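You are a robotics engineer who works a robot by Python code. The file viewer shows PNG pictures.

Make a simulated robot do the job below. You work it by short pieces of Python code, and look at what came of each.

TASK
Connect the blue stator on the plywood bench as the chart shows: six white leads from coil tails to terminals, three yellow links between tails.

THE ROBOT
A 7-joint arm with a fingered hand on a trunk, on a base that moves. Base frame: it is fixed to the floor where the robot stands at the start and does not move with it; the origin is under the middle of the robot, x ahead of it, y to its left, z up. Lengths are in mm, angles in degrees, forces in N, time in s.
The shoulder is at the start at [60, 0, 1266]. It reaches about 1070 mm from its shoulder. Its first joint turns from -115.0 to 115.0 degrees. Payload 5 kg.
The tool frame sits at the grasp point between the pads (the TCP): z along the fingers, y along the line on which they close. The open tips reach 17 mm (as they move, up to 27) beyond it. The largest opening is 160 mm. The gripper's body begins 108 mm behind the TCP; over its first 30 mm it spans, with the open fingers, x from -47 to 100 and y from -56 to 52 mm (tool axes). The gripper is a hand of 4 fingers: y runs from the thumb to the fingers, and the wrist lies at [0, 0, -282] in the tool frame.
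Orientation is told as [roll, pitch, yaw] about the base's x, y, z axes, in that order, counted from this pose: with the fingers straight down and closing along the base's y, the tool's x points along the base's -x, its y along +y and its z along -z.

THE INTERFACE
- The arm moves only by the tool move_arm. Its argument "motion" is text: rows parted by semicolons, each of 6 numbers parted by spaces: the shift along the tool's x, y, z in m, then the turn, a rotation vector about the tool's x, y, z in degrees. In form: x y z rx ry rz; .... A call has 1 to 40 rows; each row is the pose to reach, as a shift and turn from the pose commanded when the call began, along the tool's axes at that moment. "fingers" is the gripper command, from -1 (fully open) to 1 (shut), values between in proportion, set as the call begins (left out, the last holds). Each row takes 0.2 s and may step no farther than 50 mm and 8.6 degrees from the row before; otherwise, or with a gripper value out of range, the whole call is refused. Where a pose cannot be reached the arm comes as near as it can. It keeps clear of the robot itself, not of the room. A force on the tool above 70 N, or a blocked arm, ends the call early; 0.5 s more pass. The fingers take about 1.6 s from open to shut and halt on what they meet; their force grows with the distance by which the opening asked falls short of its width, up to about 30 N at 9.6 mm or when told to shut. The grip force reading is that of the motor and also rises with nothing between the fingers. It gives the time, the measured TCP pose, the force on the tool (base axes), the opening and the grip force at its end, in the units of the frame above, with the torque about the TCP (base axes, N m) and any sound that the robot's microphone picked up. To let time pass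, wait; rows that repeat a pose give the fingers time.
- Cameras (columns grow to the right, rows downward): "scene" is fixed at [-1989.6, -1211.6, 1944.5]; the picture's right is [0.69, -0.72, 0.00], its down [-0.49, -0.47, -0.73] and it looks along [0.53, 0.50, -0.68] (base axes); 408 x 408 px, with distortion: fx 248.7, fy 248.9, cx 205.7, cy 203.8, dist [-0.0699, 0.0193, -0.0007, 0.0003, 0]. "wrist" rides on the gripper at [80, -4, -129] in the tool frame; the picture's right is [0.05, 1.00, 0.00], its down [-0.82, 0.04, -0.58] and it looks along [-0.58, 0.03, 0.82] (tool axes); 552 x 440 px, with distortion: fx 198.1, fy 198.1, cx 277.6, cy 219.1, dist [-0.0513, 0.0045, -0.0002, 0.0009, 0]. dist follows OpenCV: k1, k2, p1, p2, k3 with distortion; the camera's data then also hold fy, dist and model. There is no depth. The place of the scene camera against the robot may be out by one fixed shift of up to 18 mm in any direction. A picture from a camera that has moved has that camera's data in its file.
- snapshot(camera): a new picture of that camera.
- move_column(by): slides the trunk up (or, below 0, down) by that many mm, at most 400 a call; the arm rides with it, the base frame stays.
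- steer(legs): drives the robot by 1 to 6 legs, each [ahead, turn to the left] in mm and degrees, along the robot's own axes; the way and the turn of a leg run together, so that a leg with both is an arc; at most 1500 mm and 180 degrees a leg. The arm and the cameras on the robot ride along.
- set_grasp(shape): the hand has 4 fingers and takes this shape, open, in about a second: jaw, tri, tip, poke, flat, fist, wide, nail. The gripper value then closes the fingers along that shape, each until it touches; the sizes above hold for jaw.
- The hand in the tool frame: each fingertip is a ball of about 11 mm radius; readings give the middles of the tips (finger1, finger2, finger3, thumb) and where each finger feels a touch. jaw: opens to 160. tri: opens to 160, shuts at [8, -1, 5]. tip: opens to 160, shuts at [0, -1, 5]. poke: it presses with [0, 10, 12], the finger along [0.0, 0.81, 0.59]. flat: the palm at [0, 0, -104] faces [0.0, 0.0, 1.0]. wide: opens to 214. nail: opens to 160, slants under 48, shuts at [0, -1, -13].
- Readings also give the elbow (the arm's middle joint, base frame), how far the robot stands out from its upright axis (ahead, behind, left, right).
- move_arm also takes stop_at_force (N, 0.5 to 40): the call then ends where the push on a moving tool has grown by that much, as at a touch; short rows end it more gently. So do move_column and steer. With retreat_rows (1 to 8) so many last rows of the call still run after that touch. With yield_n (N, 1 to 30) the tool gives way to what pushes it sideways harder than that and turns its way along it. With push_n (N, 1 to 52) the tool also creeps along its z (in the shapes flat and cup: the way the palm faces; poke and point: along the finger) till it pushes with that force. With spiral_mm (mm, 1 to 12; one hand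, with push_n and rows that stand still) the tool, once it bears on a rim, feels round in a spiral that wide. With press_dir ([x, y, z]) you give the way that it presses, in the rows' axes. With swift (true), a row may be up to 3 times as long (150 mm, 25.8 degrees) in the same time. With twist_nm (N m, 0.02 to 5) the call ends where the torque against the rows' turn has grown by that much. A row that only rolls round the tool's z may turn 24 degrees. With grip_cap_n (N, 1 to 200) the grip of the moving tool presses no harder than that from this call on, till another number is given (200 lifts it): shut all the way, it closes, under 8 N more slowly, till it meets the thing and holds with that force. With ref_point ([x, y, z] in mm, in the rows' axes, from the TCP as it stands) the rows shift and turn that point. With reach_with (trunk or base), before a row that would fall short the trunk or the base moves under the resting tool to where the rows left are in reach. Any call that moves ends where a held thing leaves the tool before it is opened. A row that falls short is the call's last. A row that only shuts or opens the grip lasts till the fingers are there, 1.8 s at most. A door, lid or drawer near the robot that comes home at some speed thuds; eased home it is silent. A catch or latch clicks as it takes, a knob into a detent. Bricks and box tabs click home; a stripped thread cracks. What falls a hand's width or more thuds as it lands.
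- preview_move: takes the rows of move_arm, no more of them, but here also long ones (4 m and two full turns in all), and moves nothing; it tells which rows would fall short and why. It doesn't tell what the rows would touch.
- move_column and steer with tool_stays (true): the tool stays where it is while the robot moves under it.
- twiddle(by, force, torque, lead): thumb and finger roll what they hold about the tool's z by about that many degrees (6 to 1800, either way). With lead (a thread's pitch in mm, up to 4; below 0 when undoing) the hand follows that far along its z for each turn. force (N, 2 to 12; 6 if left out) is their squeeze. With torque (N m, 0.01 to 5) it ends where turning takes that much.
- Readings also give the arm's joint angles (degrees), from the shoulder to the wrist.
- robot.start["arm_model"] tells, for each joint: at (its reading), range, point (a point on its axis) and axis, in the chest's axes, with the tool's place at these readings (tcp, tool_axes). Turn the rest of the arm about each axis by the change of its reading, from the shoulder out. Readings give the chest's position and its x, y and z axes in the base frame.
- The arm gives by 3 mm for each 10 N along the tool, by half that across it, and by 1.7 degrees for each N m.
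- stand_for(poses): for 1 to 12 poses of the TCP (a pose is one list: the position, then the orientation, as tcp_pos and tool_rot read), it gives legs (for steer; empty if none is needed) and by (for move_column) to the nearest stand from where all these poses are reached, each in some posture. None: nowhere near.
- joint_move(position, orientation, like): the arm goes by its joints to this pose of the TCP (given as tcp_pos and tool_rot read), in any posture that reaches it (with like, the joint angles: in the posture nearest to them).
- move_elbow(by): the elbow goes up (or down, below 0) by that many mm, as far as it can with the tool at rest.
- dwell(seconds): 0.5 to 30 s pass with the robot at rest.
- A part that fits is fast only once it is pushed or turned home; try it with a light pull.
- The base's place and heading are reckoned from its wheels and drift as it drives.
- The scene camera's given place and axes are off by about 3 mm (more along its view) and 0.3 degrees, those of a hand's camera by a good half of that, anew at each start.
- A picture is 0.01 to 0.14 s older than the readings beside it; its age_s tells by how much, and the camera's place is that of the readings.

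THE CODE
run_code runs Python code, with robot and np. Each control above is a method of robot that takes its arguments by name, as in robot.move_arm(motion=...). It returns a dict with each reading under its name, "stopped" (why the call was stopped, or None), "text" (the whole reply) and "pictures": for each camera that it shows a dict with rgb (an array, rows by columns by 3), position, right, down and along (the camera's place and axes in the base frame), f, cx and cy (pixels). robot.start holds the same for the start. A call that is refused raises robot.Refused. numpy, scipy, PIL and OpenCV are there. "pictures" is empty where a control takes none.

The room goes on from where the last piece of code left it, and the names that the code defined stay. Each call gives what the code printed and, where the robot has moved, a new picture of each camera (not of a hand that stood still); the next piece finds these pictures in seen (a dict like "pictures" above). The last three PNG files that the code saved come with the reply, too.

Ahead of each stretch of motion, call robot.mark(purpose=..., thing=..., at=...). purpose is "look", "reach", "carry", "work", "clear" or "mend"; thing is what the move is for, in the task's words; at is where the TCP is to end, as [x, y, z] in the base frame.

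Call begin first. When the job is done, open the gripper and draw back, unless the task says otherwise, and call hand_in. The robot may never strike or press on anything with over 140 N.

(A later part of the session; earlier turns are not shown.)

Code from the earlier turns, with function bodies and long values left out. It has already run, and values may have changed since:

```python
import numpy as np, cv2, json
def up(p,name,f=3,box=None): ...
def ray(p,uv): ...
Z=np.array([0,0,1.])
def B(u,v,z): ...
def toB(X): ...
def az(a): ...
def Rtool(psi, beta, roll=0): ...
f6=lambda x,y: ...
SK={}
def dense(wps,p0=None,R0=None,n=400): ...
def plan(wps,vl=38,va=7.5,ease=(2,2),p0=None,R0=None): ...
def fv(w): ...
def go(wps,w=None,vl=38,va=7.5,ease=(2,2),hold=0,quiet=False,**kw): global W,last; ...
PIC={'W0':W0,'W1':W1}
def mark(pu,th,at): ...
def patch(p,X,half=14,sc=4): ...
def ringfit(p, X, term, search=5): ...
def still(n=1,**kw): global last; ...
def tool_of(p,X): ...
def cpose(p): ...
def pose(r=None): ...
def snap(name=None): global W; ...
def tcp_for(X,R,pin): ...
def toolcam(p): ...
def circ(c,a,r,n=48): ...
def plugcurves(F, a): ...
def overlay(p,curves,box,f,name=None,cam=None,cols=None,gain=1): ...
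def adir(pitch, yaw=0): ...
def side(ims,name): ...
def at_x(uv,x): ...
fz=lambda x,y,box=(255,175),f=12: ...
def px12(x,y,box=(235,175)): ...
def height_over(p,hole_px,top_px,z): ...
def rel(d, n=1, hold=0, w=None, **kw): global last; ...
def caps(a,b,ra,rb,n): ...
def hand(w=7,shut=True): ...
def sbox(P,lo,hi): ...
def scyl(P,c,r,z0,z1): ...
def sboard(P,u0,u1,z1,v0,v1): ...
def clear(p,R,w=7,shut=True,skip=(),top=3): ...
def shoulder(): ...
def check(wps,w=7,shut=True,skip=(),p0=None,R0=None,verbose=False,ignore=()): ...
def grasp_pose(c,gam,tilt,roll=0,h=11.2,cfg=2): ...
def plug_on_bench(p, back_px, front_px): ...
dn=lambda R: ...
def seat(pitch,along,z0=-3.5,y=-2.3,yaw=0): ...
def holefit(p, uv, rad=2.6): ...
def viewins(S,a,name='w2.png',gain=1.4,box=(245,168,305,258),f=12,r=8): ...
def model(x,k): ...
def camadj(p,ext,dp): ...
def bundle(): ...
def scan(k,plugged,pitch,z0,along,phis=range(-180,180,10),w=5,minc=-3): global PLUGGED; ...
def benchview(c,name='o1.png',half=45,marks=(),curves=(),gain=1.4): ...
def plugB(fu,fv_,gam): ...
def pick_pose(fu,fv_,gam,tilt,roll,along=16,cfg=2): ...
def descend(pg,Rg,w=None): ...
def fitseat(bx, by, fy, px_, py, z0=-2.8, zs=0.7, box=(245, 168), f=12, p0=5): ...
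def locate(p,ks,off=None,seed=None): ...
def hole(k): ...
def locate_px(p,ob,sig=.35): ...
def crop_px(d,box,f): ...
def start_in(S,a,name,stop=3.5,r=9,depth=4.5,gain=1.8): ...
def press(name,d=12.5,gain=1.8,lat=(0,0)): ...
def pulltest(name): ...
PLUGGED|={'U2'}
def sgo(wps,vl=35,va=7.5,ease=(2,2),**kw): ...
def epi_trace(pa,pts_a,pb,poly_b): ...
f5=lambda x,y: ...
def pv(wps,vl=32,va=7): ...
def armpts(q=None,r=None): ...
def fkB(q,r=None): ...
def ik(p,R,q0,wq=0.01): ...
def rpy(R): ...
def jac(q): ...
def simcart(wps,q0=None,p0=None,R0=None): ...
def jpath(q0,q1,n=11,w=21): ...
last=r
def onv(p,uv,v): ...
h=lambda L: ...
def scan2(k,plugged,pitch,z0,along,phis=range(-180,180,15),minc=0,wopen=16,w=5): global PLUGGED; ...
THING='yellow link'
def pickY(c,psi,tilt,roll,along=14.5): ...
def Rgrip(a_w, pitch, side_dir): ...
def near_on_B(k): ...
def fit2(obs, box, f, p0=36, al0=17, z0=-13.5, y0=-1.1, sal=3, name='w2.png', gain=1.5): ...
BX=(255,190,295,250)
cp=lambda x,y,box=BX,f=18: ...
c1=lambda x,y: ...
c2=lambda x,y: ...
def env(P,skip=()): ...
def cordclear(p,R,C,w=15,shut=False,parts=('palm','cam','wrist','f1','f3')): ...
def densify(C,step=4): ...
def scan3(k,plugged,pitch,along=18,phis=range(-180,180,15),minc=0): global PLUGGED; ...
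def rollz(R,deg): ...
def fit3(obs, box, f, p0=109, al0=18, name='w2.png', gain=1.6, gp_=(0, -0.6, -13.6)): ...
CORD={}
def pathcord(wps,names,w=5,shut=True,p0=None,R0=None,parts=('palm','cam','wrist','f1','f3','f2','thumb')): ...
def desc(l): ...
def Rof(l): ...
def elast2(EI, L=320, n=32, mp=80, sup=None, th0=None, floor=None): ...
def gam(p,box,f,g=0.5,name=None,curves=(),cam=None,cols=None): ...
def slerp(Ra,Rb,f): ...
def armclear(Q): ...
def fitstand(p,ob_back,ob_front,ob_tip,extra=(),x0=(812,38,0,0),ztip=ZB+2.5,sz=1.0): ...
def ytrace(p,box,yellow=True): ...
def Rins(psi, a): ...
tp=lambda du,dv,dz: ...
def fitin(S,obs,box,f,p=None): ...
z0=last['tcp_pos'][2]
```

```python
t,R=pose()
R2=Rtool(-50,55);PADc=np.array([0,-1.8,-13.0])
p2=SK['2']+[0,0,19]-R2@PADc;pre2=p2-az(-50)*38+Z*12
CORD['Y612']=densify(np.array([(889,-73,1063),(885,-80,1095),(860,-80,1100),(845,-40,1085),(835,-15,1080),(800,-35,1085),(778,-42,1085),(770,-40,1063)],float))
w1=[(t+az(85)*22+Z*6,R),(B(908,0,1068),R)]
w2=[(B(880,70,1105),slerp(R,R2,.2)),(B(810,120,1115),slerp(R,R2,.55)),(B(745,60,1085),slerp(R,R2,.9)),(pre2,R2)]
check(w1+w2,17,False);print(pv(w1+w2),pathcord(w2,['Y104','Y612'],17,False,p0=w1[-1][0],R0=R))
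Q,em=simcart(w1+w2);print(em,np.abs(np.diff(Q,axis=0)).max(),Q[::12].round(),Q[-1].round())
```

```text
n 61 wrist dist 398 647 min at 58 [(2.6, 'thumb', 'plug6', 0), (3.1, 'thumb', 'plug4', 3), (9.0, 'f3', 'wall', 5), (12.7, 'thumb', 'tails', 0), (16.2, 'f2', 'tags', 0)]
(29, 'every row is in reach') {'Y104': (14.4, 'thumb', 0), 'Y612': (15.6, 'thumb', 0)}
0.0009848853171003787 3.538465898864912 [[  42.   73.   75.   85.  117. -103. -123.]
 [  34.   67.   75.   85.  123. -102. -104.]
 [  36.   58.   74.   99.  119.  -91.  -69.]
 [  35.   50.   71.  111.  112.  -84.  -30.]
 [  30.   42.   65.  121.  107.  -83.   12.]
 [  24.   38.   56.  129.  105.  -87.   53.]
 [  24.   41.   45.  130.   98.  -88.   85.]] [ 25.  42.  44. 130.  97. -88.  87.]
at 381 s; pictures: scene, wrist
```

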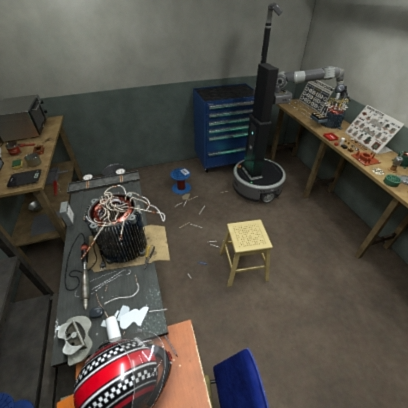

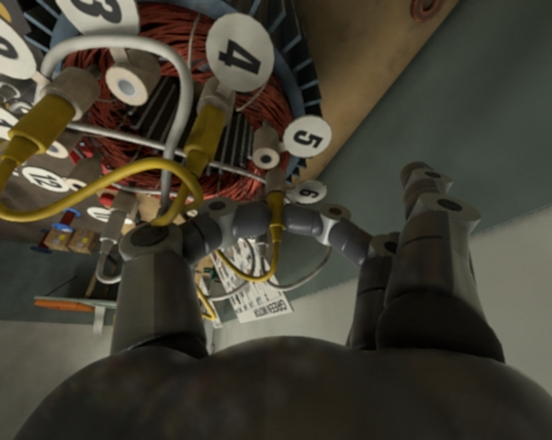

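```python
w1=[(t+az(100)*14+Z*9,R),(B(903,-38,1066),R),(B(902,2,1084),R)]
check(w1,15,False)
mark('clear',THING,w1[-1][0])
still(1,fingers=fv(15))
sgo(w1,vl=9,ease=(0,0),stop_at_force=4)
snap('y6_out');up(W,'w1.png',2)
```

```text
n 7 wrist dist 624 643 min at 0 [(3.9, 'f2', 'plug6', 0), (14.0, 'f3', 'wall', 3), (16.7, 'f2', 'tails', 0), (17.2, 'thumb', 'plug4', 4), (20.1, 'f2', 'tags', 0)]
t 382.4 tcpB [ 893.3  -79.9 1033.5] rot [2.1, -24.4, -102.3] F [0.6 2.3 0.6] w 16.6 g 0.0 stop None
  q [43.5, 73.5, 75.2, 85.2, 116.4, -102.4, -123.8] tips [0.1, 18.3, -12.0] [0.1, -20.9, -13.9]
   []
t 386.9 tcpB [ 900.5    2.6 1083.3] rot [2.3, -24.4, -102.2] F [-0.4 -0.  -0.3] w 15.3 g 0.0 stop None
  q [34.8, 68.6, 75.1, 81.6, 125.0, -107.2, -118.6] tips [0.1, 18.3, -12.0] [-0.4, -20.2, -14.3]
  rows 12 err [-1.5  0.6 -0.7] [-0.   0.   0.1]
   ["joints allow a turn about the tool's z of: [320.0, -80.0]"]
  snap y6_out tcp [ 900.1    3.3 1083.6]
at 387 s; pictures: scene, wrist, w1.png
```

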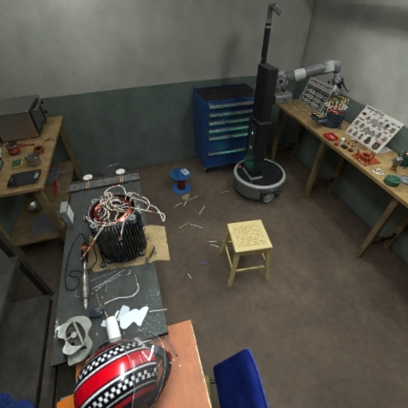

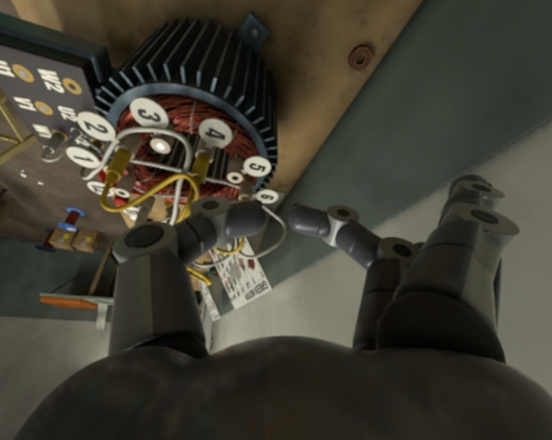

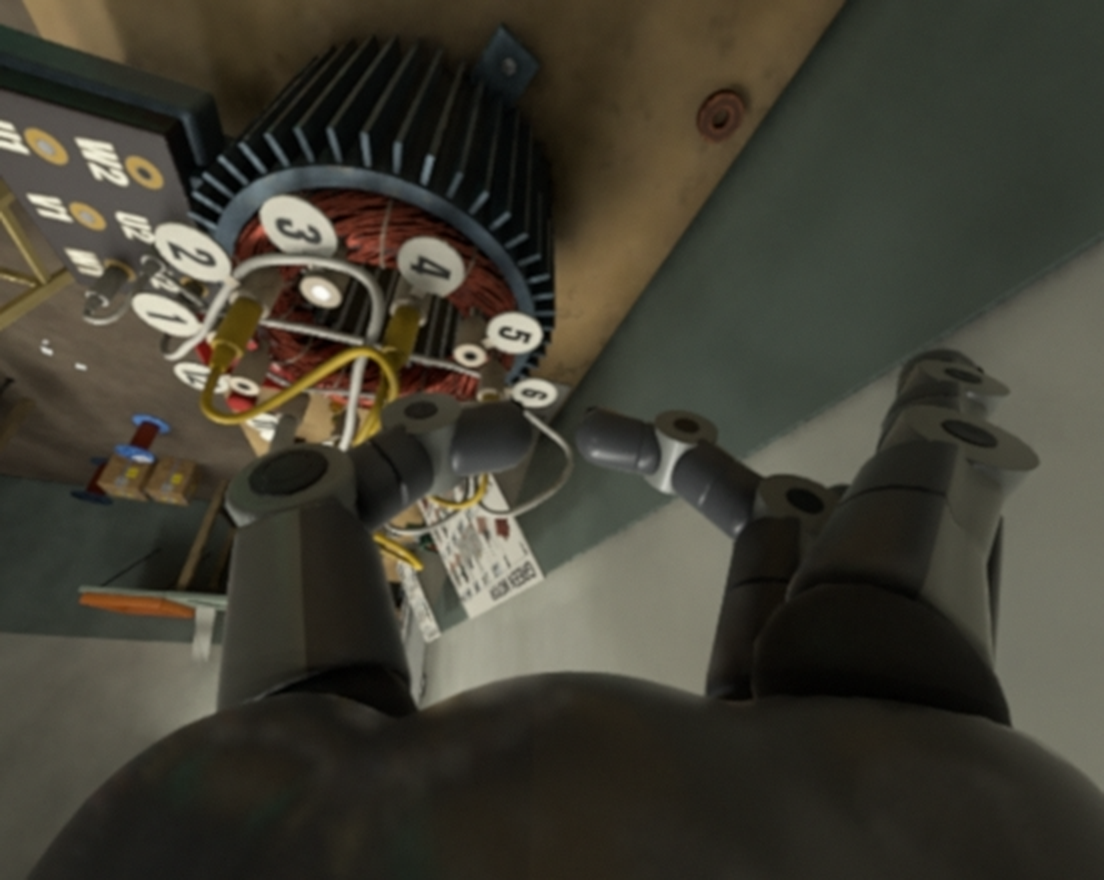

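```python
t,R=pose()
w2=[(B(872,70,1108),slerp(R,R2,.22)),(B(810,112,1115),slerp(R,R2,.55)),(B(748,55,1082),slerp(R,R2,.9)),(pre2,R2)]
check(w2,17,False)
mark('reach',THING,p2)
sgo(w2,vl=32,va=7.5,w=17)
snap('y2_pre');up(W,'w1.png',2)
Fp=SK['2'];overlay(W,plugcurves(Fp,-Z)+[circ(Fp,Z,8.2)],(245,135,315,215),12,'w2.png',gain=1.3)
```

```text
n 55 wrist dist 400 637 min at 53 [(19.2, 'f3', 'wall', 0), (25.1, 'f2', 'plug2', 54), (26.3, 'f2', 'tags', 54), (31.8, 'thumb', 'plug4', 0), (34.0, 'f2', 'tails', 54)]
t 392.3 tcpB [ 752.   -22.7 1049.3] rot [-0.1, 55.1, 100.4] F [-0.3 -0.1  0.7] w 17.0 g 0.1 stop None
  q [25.5, 42.7, 45.0, 130.0, 96.2, -89.1, 86.9] tips [0.4, 18.6, -12.0] [-0.1, -21.5, -14.1]
  rows 25 err [ 1.  -2.3 -1.4] [-0.09 -0.07 -0.02]
   ["joints allow a turn about the tool's z of: [80.0, -260.0]"]
  snap y2_pre tcp [ 752.9  -23.2 1048.3]
at 392 s; pictures: scene, wrist, w1.png, w2.png
```

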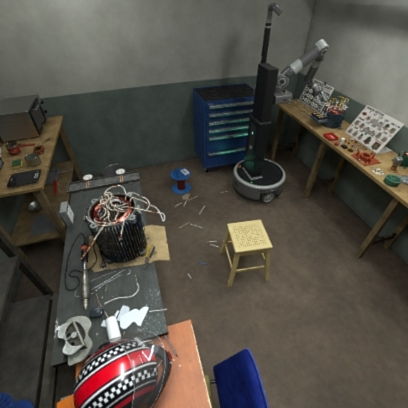

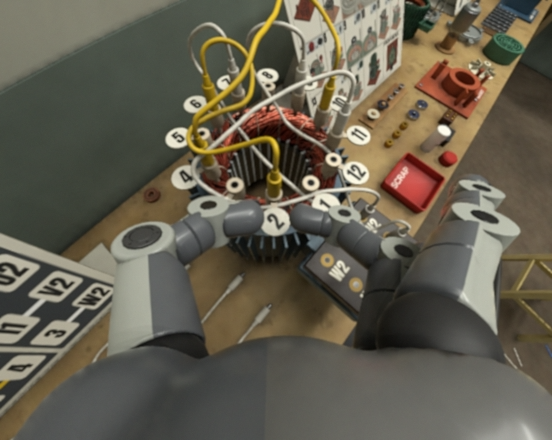

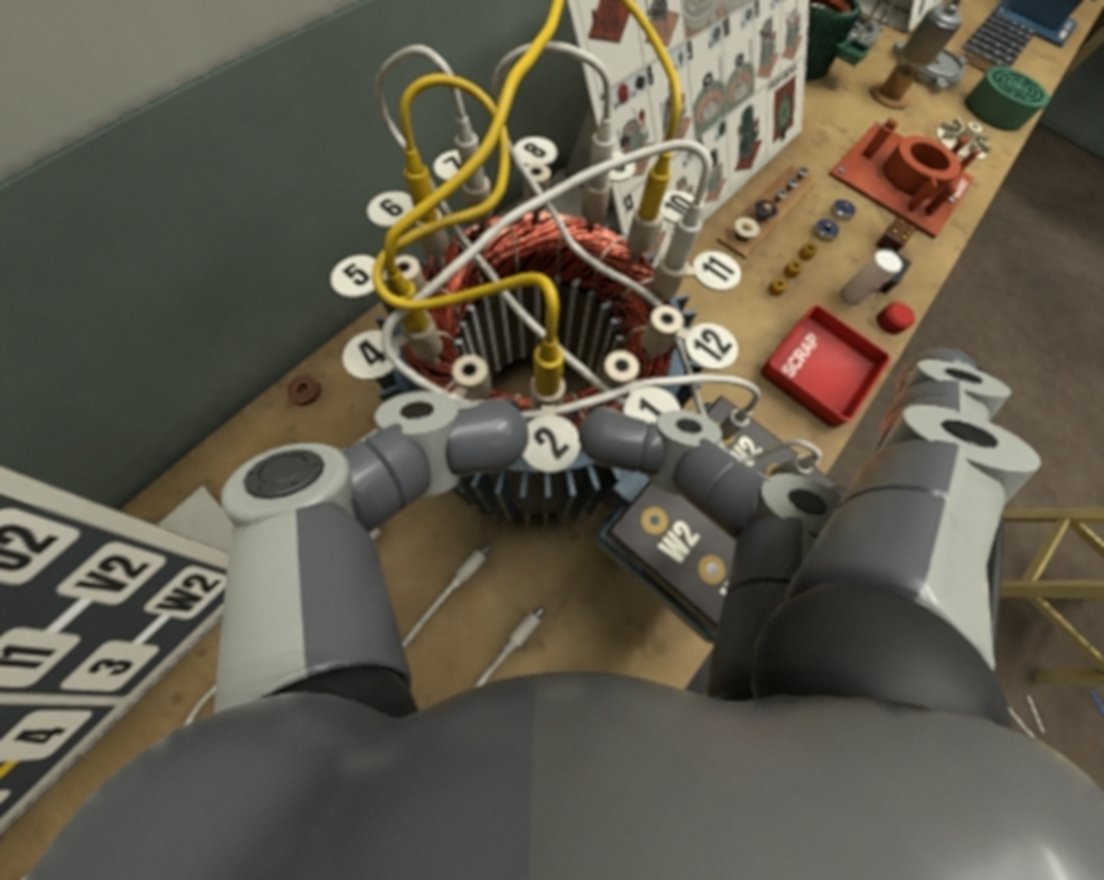

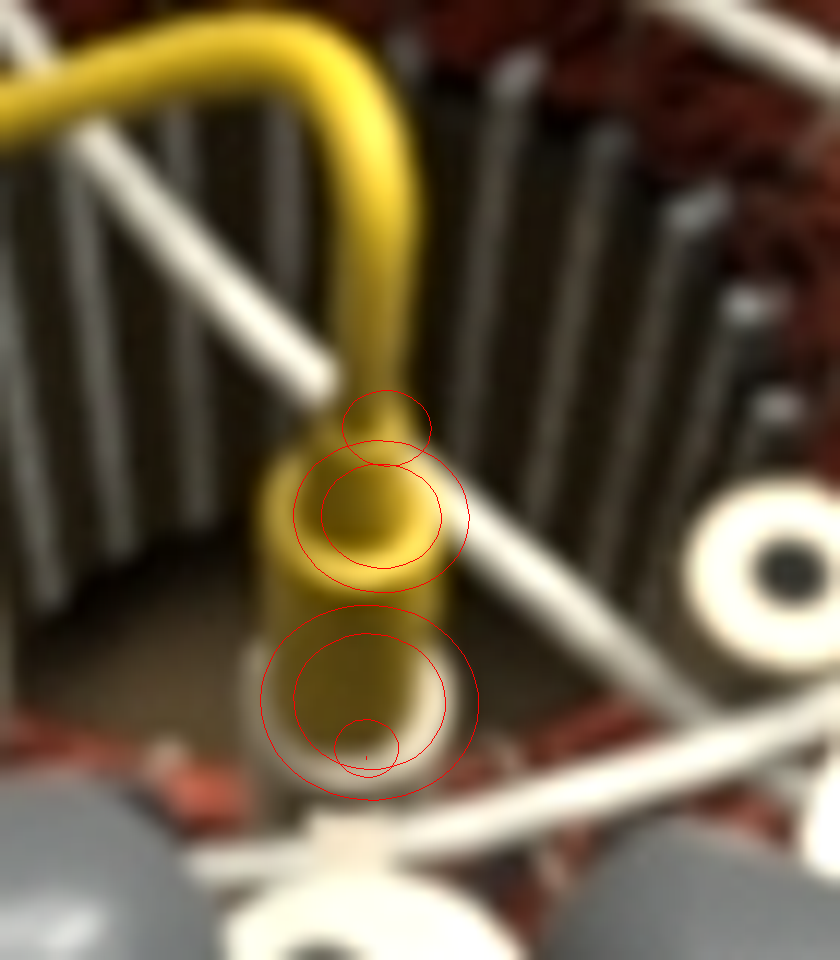

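```python
LOC,ob=locate(W,['3','1','12'],seed={'3':(234.7,185),'1':(310.5,182.5),'12':(332.5,159.5)})
bx=(245,135)
ob['2']=cp(352,690,bx,12)
LOC=locate_px(W,ob,sig=.4)
S2=hole('2');S12=hole('12');print(toB(S2).round(1),toB(S12).round(1),toB(S12-S2).round(1),toB(SK['12']-SK['2']).round(1))
overlay(W,plugcurves(S2,-Z)+[circ(S2,Z,8.2)],(245,135,315,215),12,'w2.png',gain=1.3)
Bk=W['position']+ray(W,cp(355,513,bx,12))*np.linalg.norm(S2+26*Z-W['position']);print(toB(Bk-S2).round(1))
G=S2+(Bk-S2)*19/26
p2=G-R2@PADc;print(toB(p2),clear(p2,R2,17,False),clear(p2,R2,6,True))
```

```text
shift [ 2.5 -0.  -2.3] [-0.01 -0.01  0.07] res {'3': [-0.1, -0.1], '1': [-0.0, 0.0], '12': [0.2, 0.1]}
shift [ 2.5 -0.2 -2.3] [ 0.   -0.02  0.06] res {'3': [0.1, -0.2], '1': [0.1, -0.0], '12': [0.3, 0.0], '2': [-0.6, 0.3]}
[ 772.2  -41.  1025. ] [ 754.  -109.2 1024.8] [-18.3 -68.2  -0.2] [-18.8 -68.8   0. ]
[ 0.   0.5 25.8]
[ 777.73278519  -49.88813506 1036.37122877] [(0.7, 'f2', 'plug2'), (6.4, 'thumb', 'tails'), (13.3, 'thumb', 'tags')] [(-4.8, 'f2', 'plug2'), (5.4, 'f2', 'tails'), (12.9, 'f3', 'tags')]
at 392 s; pictures: w2.png
```

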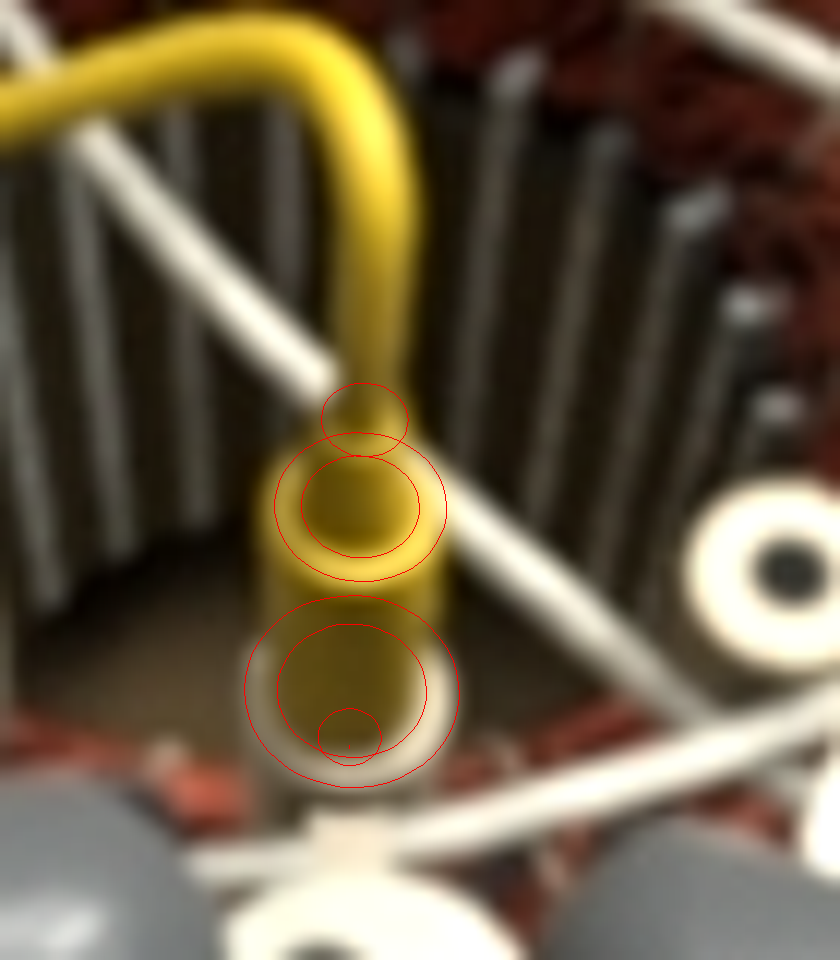

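```python
G=S2+(Bk-S2)*19.5/26;p2=G-R2@PADc
go([(p2-az(-50)*14+Z*2,R2),(p2,R2)],vl=7,ease=(0,0),stop_at_force=4)
snap('y2_g');t,R=pose();print(((G-t)@R).round(1))
overlay(W,plugcurves(S2,-Z)+[circ(S2,Z,8.2),circ(t+R@PADc,Z,1.0)],BX,18,'w2.png',gain=1.5)
```

```text
t 394.3 tcpB [ 776.   -49.1 1039.4] rot [0.5, 54.8, 101.0] F [-0.2  1.   0.4] w 17.0 g 0.0 stop None
  q [28.5, 45.2, 44.2, 126.5, 92.2, -87.0, 82.7] tips [0.4, 18.6, -12.0] [-0.1, -21.5, -14.1]
  rows 6 err [-1.7  0.7  2.5] [0.14 0.32 0.09]
   ["joints allow a turn about the tool's z of: [90.0, -250.0]"]
  snap y2_g tcp [ 777.1  -47.7 1039.4]
[-1.  -0.8 -9.8]
at 394 s; pictures: scene, wrist, w2.png
```

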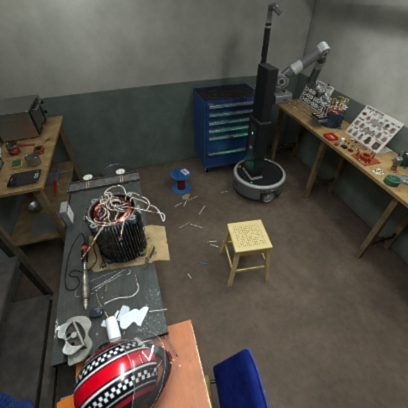

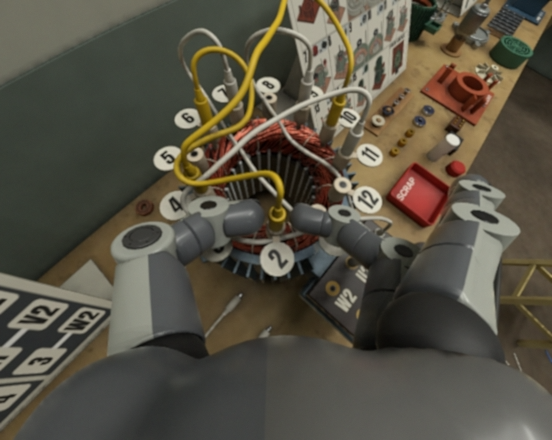

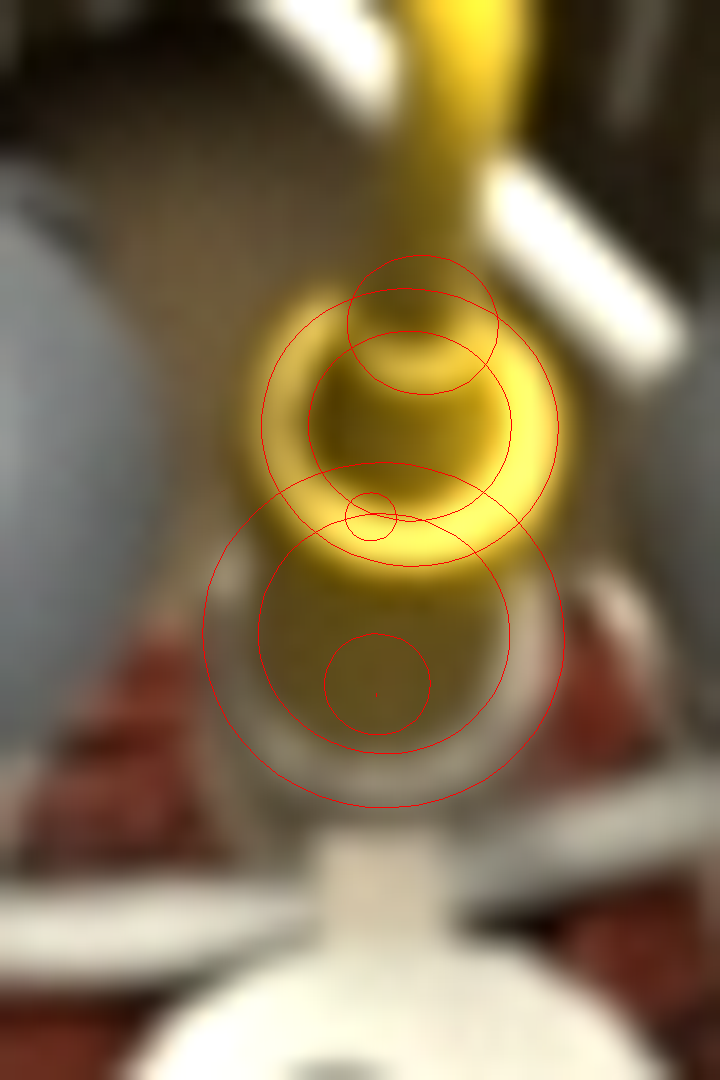

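```python
rel(R@np.array([-1.0,0.4,3.2]),1)
mark('work',THING,pose()[0]+[0,0,20])
still(1,fingers=1,grip_cap_n=25)
snap('y2_g2');t,R=pose();print(((G-t)@R).round(1))
overlay(W,plugcurves(S2,-Z)+[circ(S2,Z,8.2)],BX,18,'w2.png',gain=1.5)
```

```text
t 394.9 tcpB [ 777.7  -49.7 1037.6] rot [0.5, 54.9, 101.0] F [ 0.5 -0.3 -1.3] w 17.0 g 0.1 stop None
  q [28.5, 45.6, 43.9, 126.3, 91.7, -86.8, 82.7] tips [0.4, 18.6, -12.0] [-0.1, -21.5, -14.1]
   []
t 396.5 tcpB [ 777.7  -49.9 1037.1] rot [0.6, 54.9, 101.0] F [ 0.4 -2.7 -0.4] w 6.5 g 24.5 stop None
  q [28.4, 45.7, 43.8, 126.3, 91.7, -86.9, 82.8] tips [0.3, 13.5, -13.1] [-0.1, -16.6, -14.9]
   ['touch: [-, [-1.6, 5.7, -14.2], -, [-1.1, -5.6, -15.1]]']
  snap y2_g2 tcp [ 777.1  -49.1 1037.1]
[  0.4  -1.7 -12.1]
at 397 s; pictures: scene, wrist, w2.png
```

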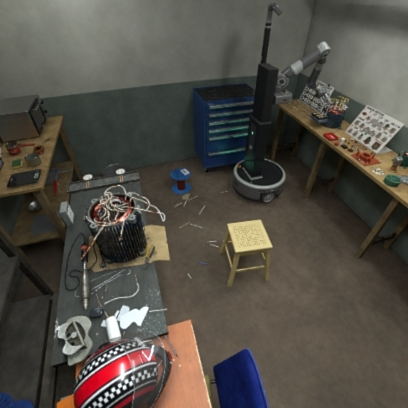

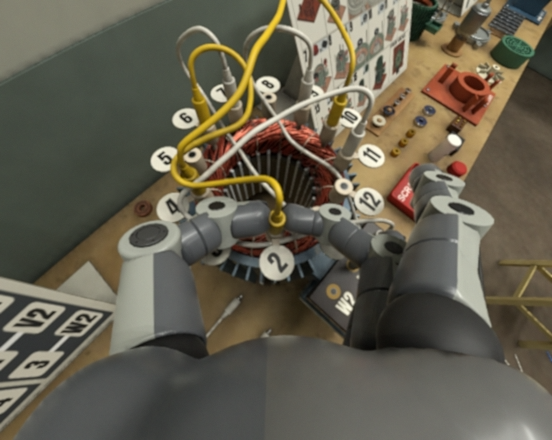

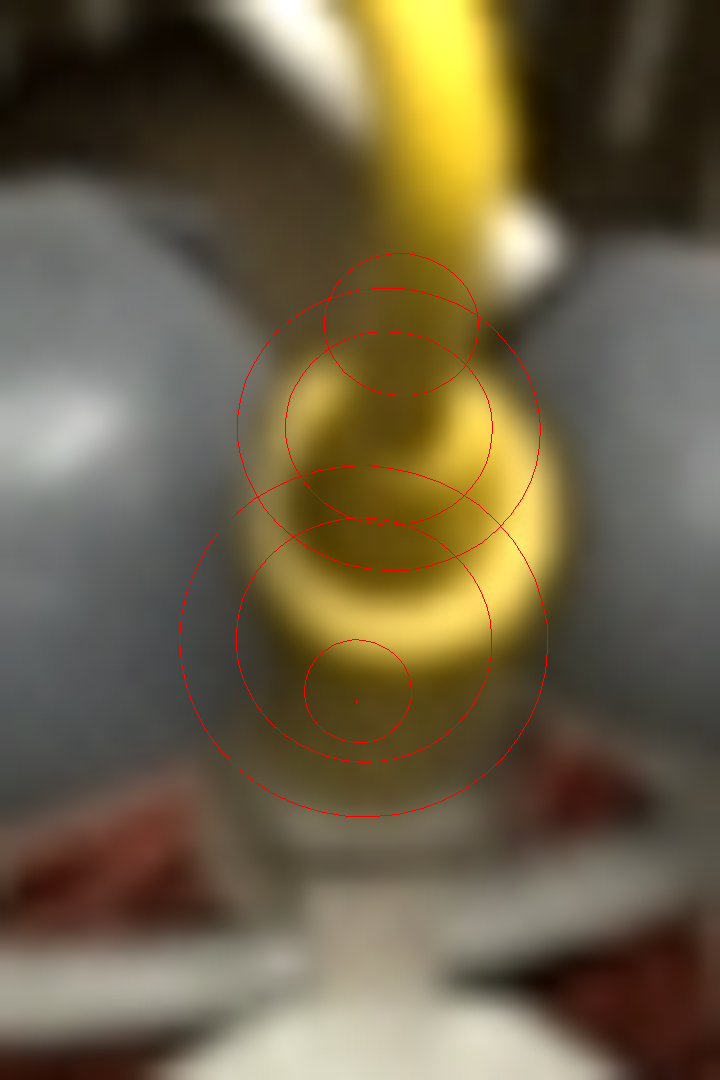

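```python
t,R=pose();D=SK['12']-SK['2']
mark('carry',THING,t+D)
rel(B(0,0,20),4)
PLUGGED.discard('2')
w=[(t+B(-4,-22,62),R2),(t+D+B(-4,-4,72),R2),(t+D+B(0,0,45),R2),(t+D+B(0,0,26),R2)]
check(w,6,True)
sgo(w,vl=16,ease=(1,2))
snap('y12_h');up(W,'w1.png',2);gam(W,BX,18,.8,'w2.png')
```

```text
t 398.5 tcpB [ 777.3  -51.9 1057.8] rot [0.6, 54.9, 101.0] F [ 0.   0.  -0.3] w 6.4 g 25.2 stop None
  q [29.5, 42.5, 45.2, 126.8, 93.3, -85.1, 80.2] tips [0.3, 13.5, -13.1] [-0.2, -14.4, -15.2]
   ['touch: [-, [-1.4, 6.5, -13.8], -, [-1.2, -5.6, -15.9]]', 'heard: pop']
n 10 wrist dist 385 416 min at 6 [(20.7, 'f2', 'plug11', 9), (22.3, 'f3', 'tags', 0), (29.9, 'thumb', 'plug4', 0), (31.9, 'f2', 'tails', 9), (55.4, 'f3', 'coil', 0)]
t 401.2 tcpB [ 759.1 -115.6 1062.7] rot [-0.6, 55.0, 100.1] F [-0.2 -1.4  0. ] w 6.1 g 25.2 stop None
  q [40.2, 39.9, 46.1, 131.7, 84.1, -79.8, 78.6] tips [0.3, 13.5, -13.1] [-0.2, -14.4, -15.2]
  rows 11 err [ 0.8  2.3 -0.4] [ 0.06 -0.34  0.09]
   ['touch: [-, [-0.8, 6.4, -14.2], -, [-0.1, -6.0, -15.9]]', "joints allow a turn about the tool's z of: [90.0, -250.0]"]
  snap y12_h tcp [ 757.6 -114.5 1062.6]
at 401 s; pictures: scene, wrist, w1.png, w2.png
```

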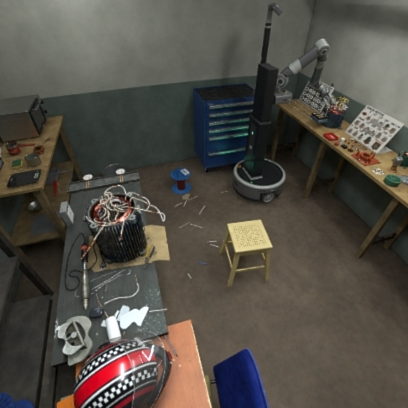

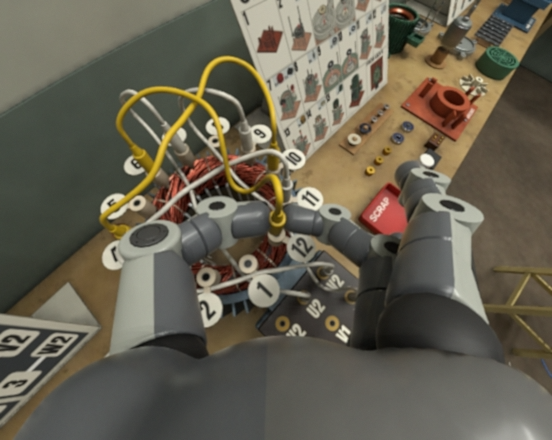

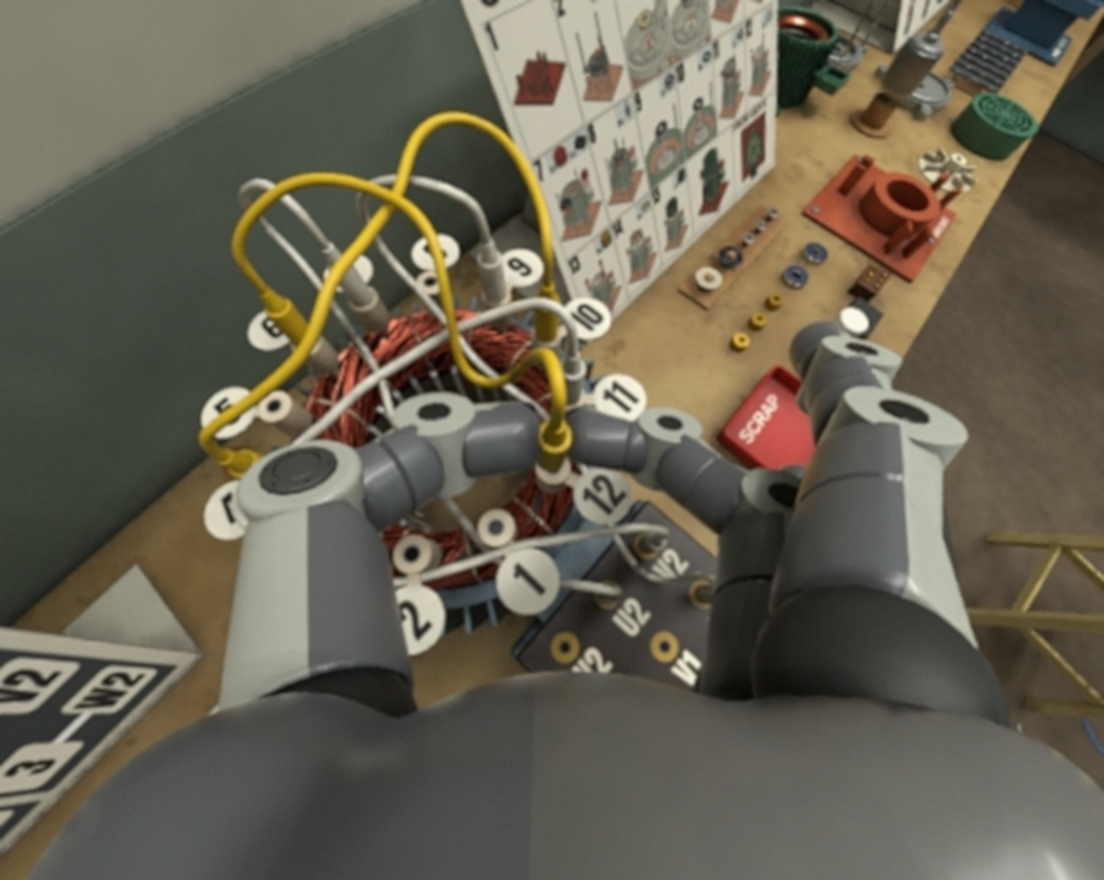

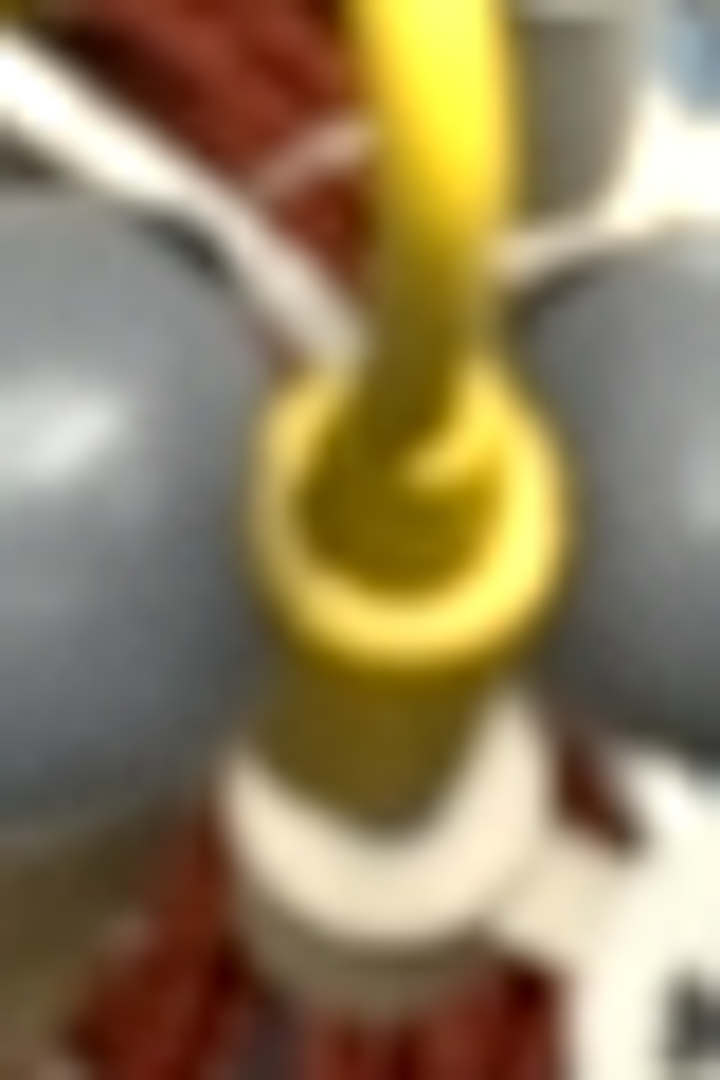

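```python
Pg=PIC['y2_g2']
side([gam(Pg,BX,18,.6),gam(W,BX,18,.8)],'w1.png')
LOCg,obg=locate(Pg,['12','5'],seed={'12':(344,187),'5':(195,158)})
obg['2']=cp(385,690);LOCg=locate_px(Pg,obg,sig=.4)
tg,Rg_=Pg['tcp'];S2g=Pg['position']+ray(Pg,obg['2'])*np.linalg.norm(LOCg['2']-Pg['position']);print('F in tool from seat',((S2g-tg)@Rg_).round(1))
F_,a_,PIN=fit2({'back':(408,668),'front':(378,808),'boot':(412,425)},BX,18,p0=33,al0=19,z0=-15,name='w2.png');print(F_,a_,PIN)
LOC,ob=locate(W,['1','2','5'],seed={'1':(248,263),'2':(206.5,277),'5':(137,203)})
ob['12']=cp(388,783);LOC=locate_px(W,ob,sig=.4);S=hole('12');print(toB(S).round(1))
t,R=pose();print('hole-pin',toB(S-t-R@PIN).round(1),'tilt',toB(R@a_).round(3))
```

```text
shift [ 0.7  1.3 -0.3] [0.01 0.01 0.06] res {'12': [-0.0, 0.1], '5': [0.0, -0.1]}
shift [ 0.2  1.2 -0. ] [ 0.01 -0.03  0.11] res {'12': [0.4, 0.2], '5': [0.1, 0.1], '2': [-0.8, -0.3]}
F in tool from seat [-15.2  -0.6  -4.4]
seat [ 38.5  19.8 -15.8  -0.7  -0.3] res [-0.5 -0.6  0.2  0.1  0.6  0.6  0.3  0.3 -0.7  0.3 -0.1]
[-15.50081643  -0.8054013   -3.45042411] [-0.78258653 -0.00524362  0.62251974] [-23.32668172  -0.85783751   2.77477331]
shift [ 0.3  1.6 -0.3] [ 0.02 -0.01  0.12] res {'1': [0.0, 0.1], '2': [-0.1, -0.0], '5': [0.1, -0.1]}
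shift [ 0.3  1.6 -0.2] [ 0.02 -0.01  0.09] res {'1': [0.0, 0.2], '2': [-0.1, -0.0], '5': [0.1, -0.2], '12': [-0.0, 0.0]}
[ 751.4 -107.5 1027. ]
hole-pin [  0.3  -2.1 -15. ] tilt [ 0.047 -0.039 -0.998]
at 401 s; pictures: w1.png, w2.png
```

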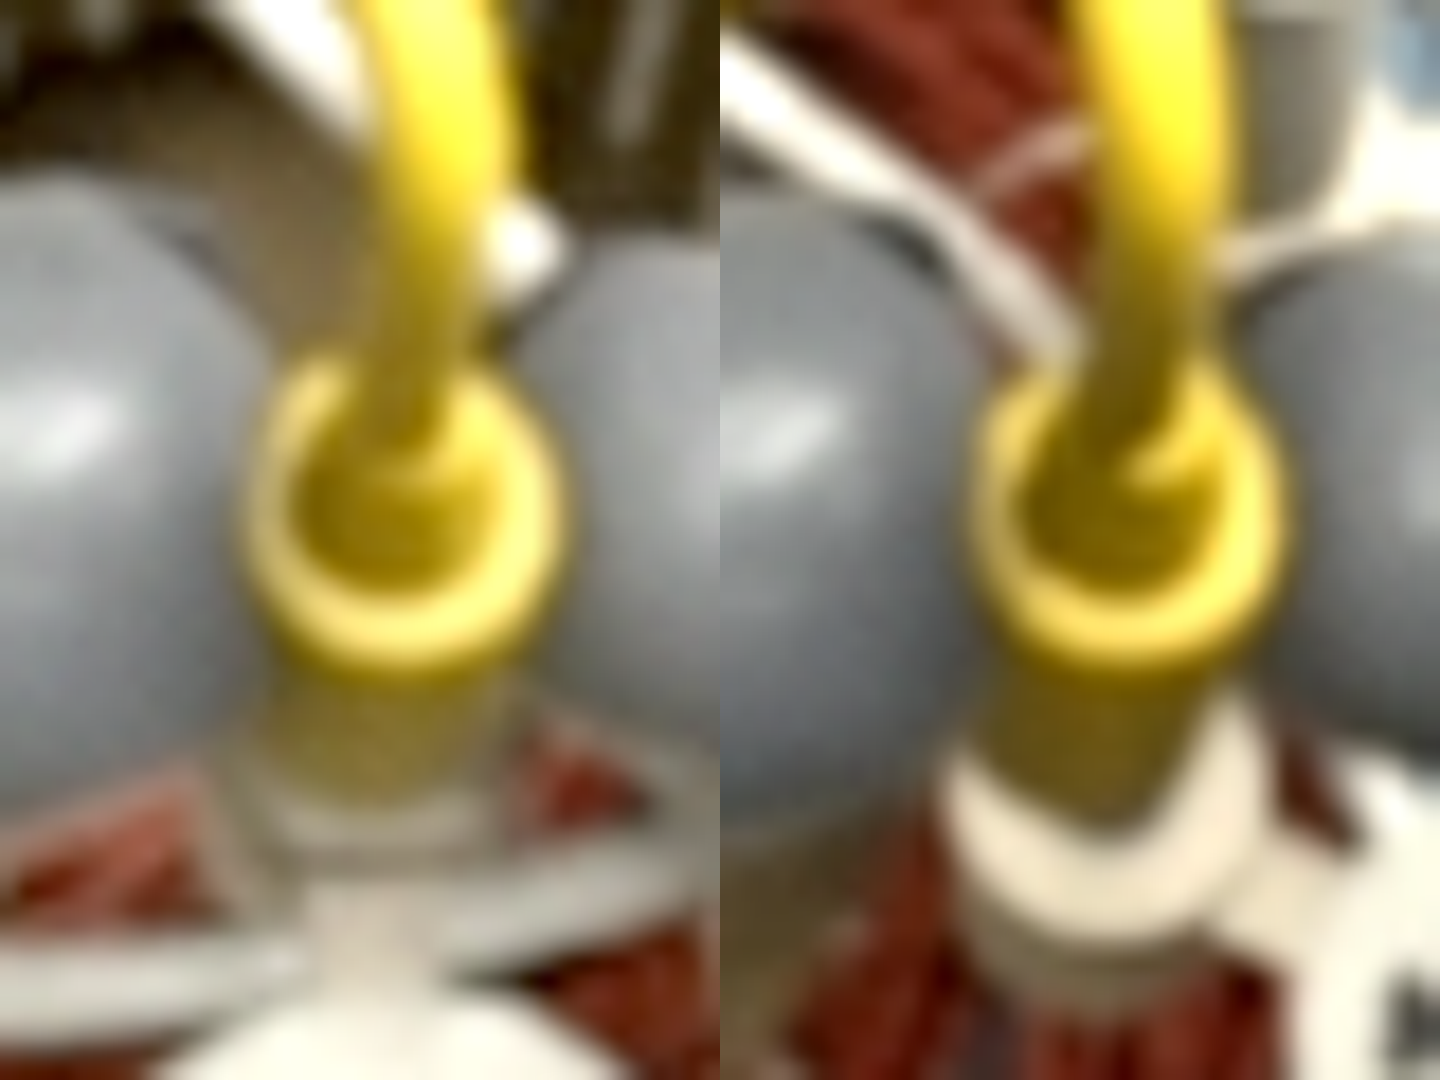

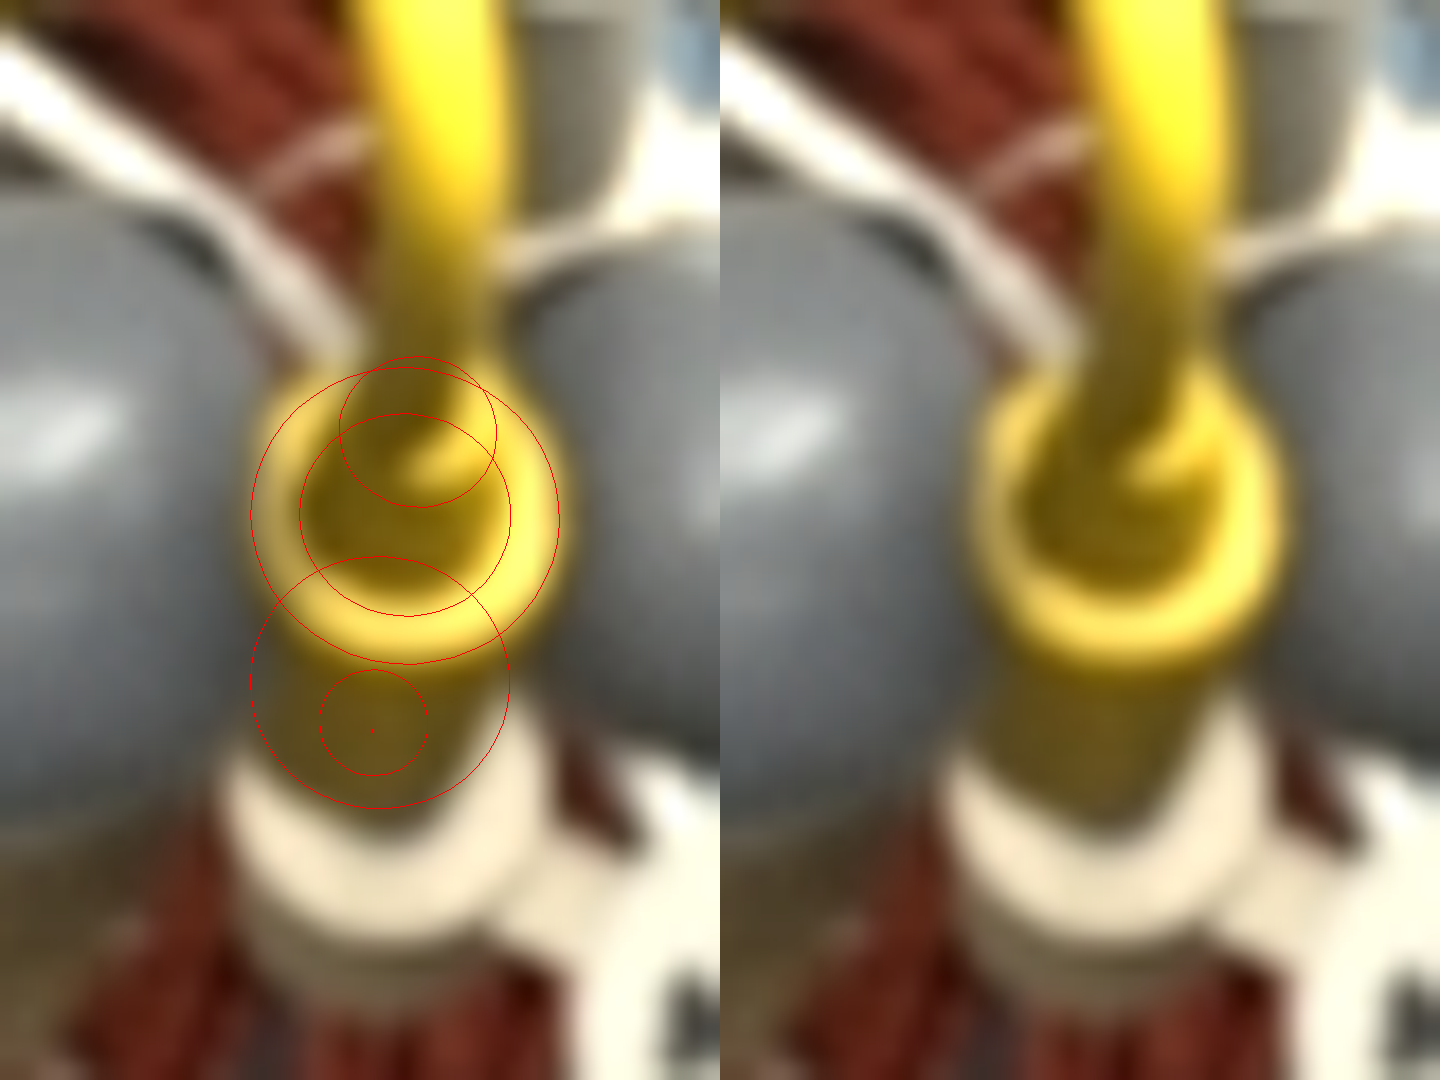

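```python
F_=np.array([-15.4,-0.7,-3.8]);a_=adir(37.5,0);PIN=F_+10*a_
R12=Rtool(-50,52.5)
mark('work',THING,tcp_for(S+[0,0,-10],R12,PIN))
go([(tcp_for(S+[0,0,4],R12,PIN),R12),(tcp_for(S+[0,0,-4],R12,PIN),R12)],vl=2.8,ease=(0,0),stop_at_force=4)
snap('y12_i');side([viewins(S,a_,None,gain=1.6,box=BX,f=18,r=8.2),gam(W,BX,18,.6)],'w2.png')
```

```text
t 403.2 tcpB [ 759.9 -120.9 1043.1] rot [0.2, 52.5, 100.7] F [ 0.3 -0.1  2.4] w 6.1 g 25.3 stop None
  q [40.6, 41.8, 45.2, 130.4, 83.2, -77.6, 76.5] tips [0.3, 13.5, -13.1] [-0.2, -14.4, -15.2]
  rows 8 err [ 1.1 -3.4  0.2] [-0.02  0.12  0.04]
   ['touch: [-, [-0.8, 6.0, -13.7], -, [-1.3, -6.1, -15.9]]', "joints allow a turn about the tool's z of: [90.0, -250.0]"]
  snap y12_i tcp [ 759.3 -119.2 1042.7]
hole-pin (bench) [-0.4  1.8  4.2] tool [ 2.4 -0.9 -3.8] axis tilt [-0.002 -0.002 -1.   ]
at 403 s; pictures: scene, wrist, w2.png
```

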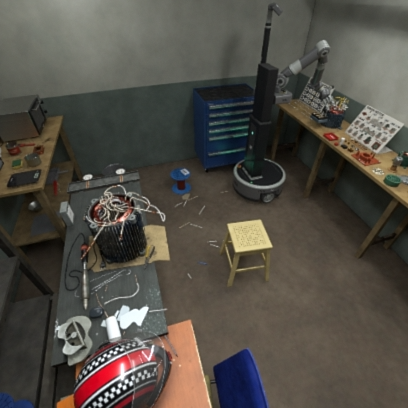

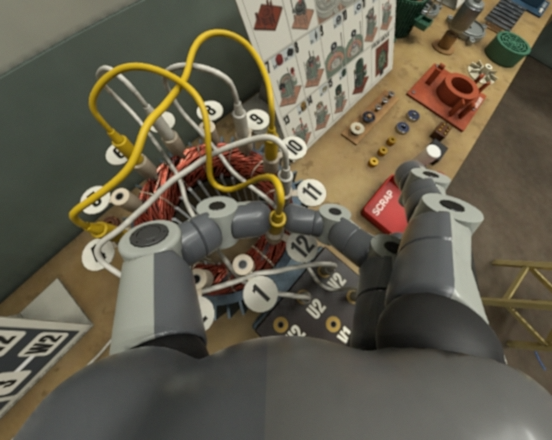

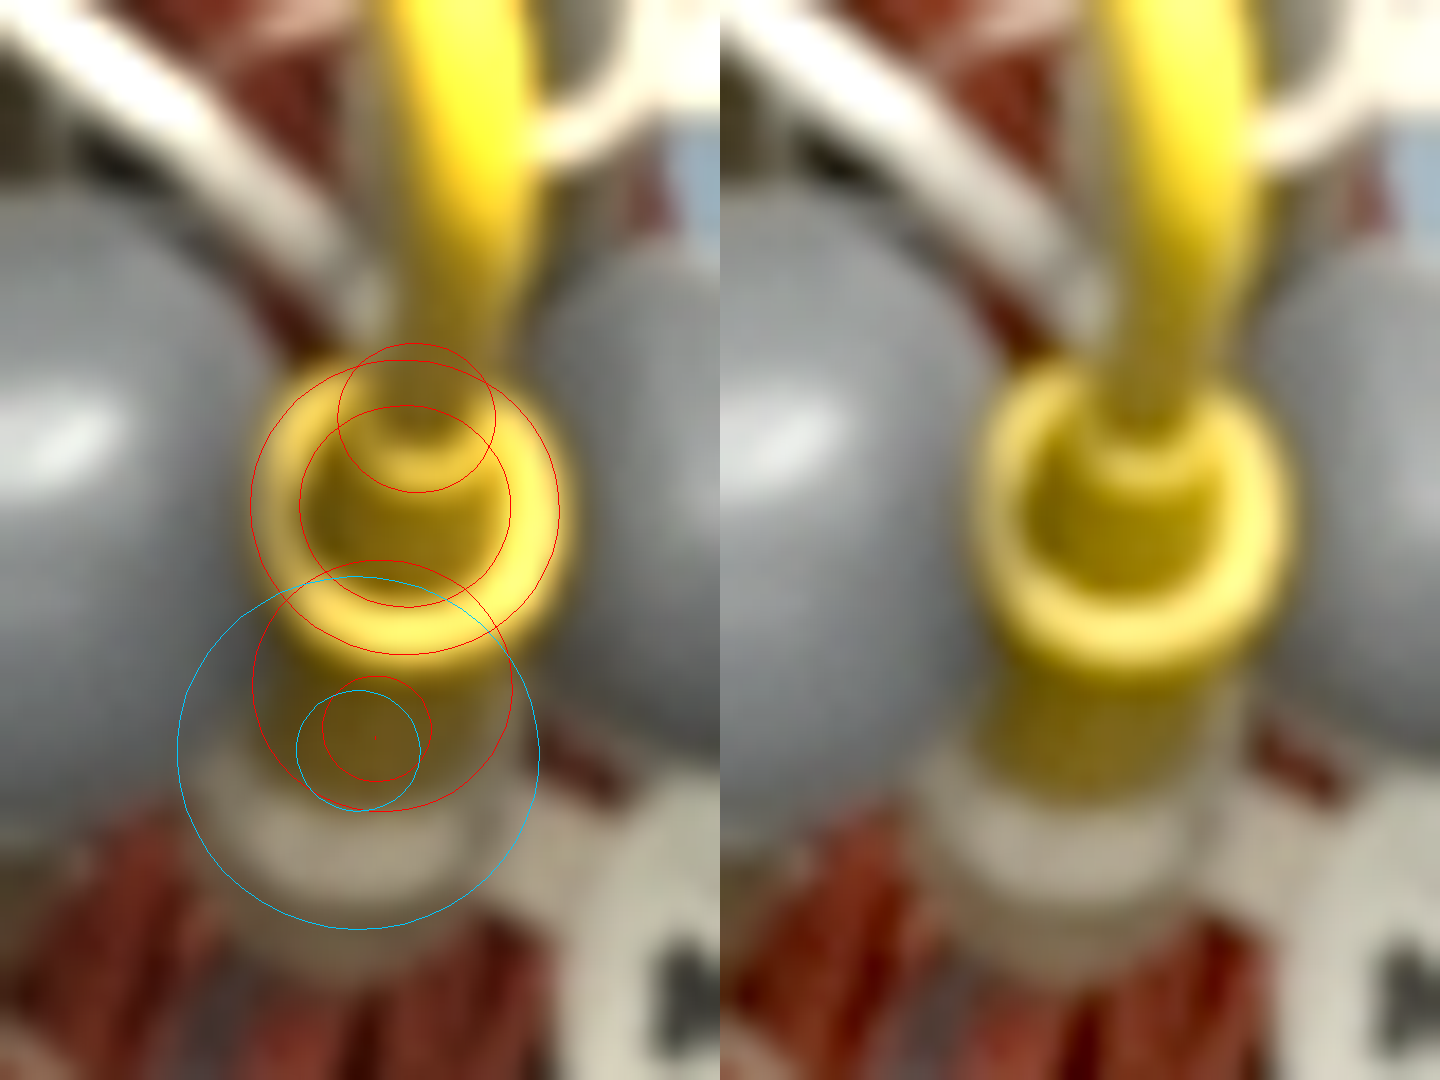

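```python
z0=last['tcp_pos'][2]
rel(B(0,0,-11.5),7,hold=2,stop_at_force=20)
print('travel',z0-last['tcp_pos'][2])
snap('y12_j');side([gam(PIC['y2_g2'],BX,18,.6),gam(W,BX,18,.6)],'w2.png')
```

```text
t 405.2 tcpB [ 760.9 -120.4 1034. ] rot [0.1, 52.5, 100.6] F [-0.5 -1.1 10.2] w 6.5 g 24.7 stop None
  q [39.9, 43.0, 44.3, 130.1, 82.4, -78.2, 77.6] tips [0.3, 13.5, -13.1] [-0.2, -14.4, -15.2]
   ['mean force: [-0.76, -0.97, 10.28]', 'touch: [-, [-0.9, 5.5, -13.3], -, [-0.8, -5.9, -16.1]]', 'heard: snap']
travel 9.099999999999909
  snap y12_j tcp [ 759.4 -119.3 1035.4]
at 405 s; pictures: scene, wrist, w2.png
```

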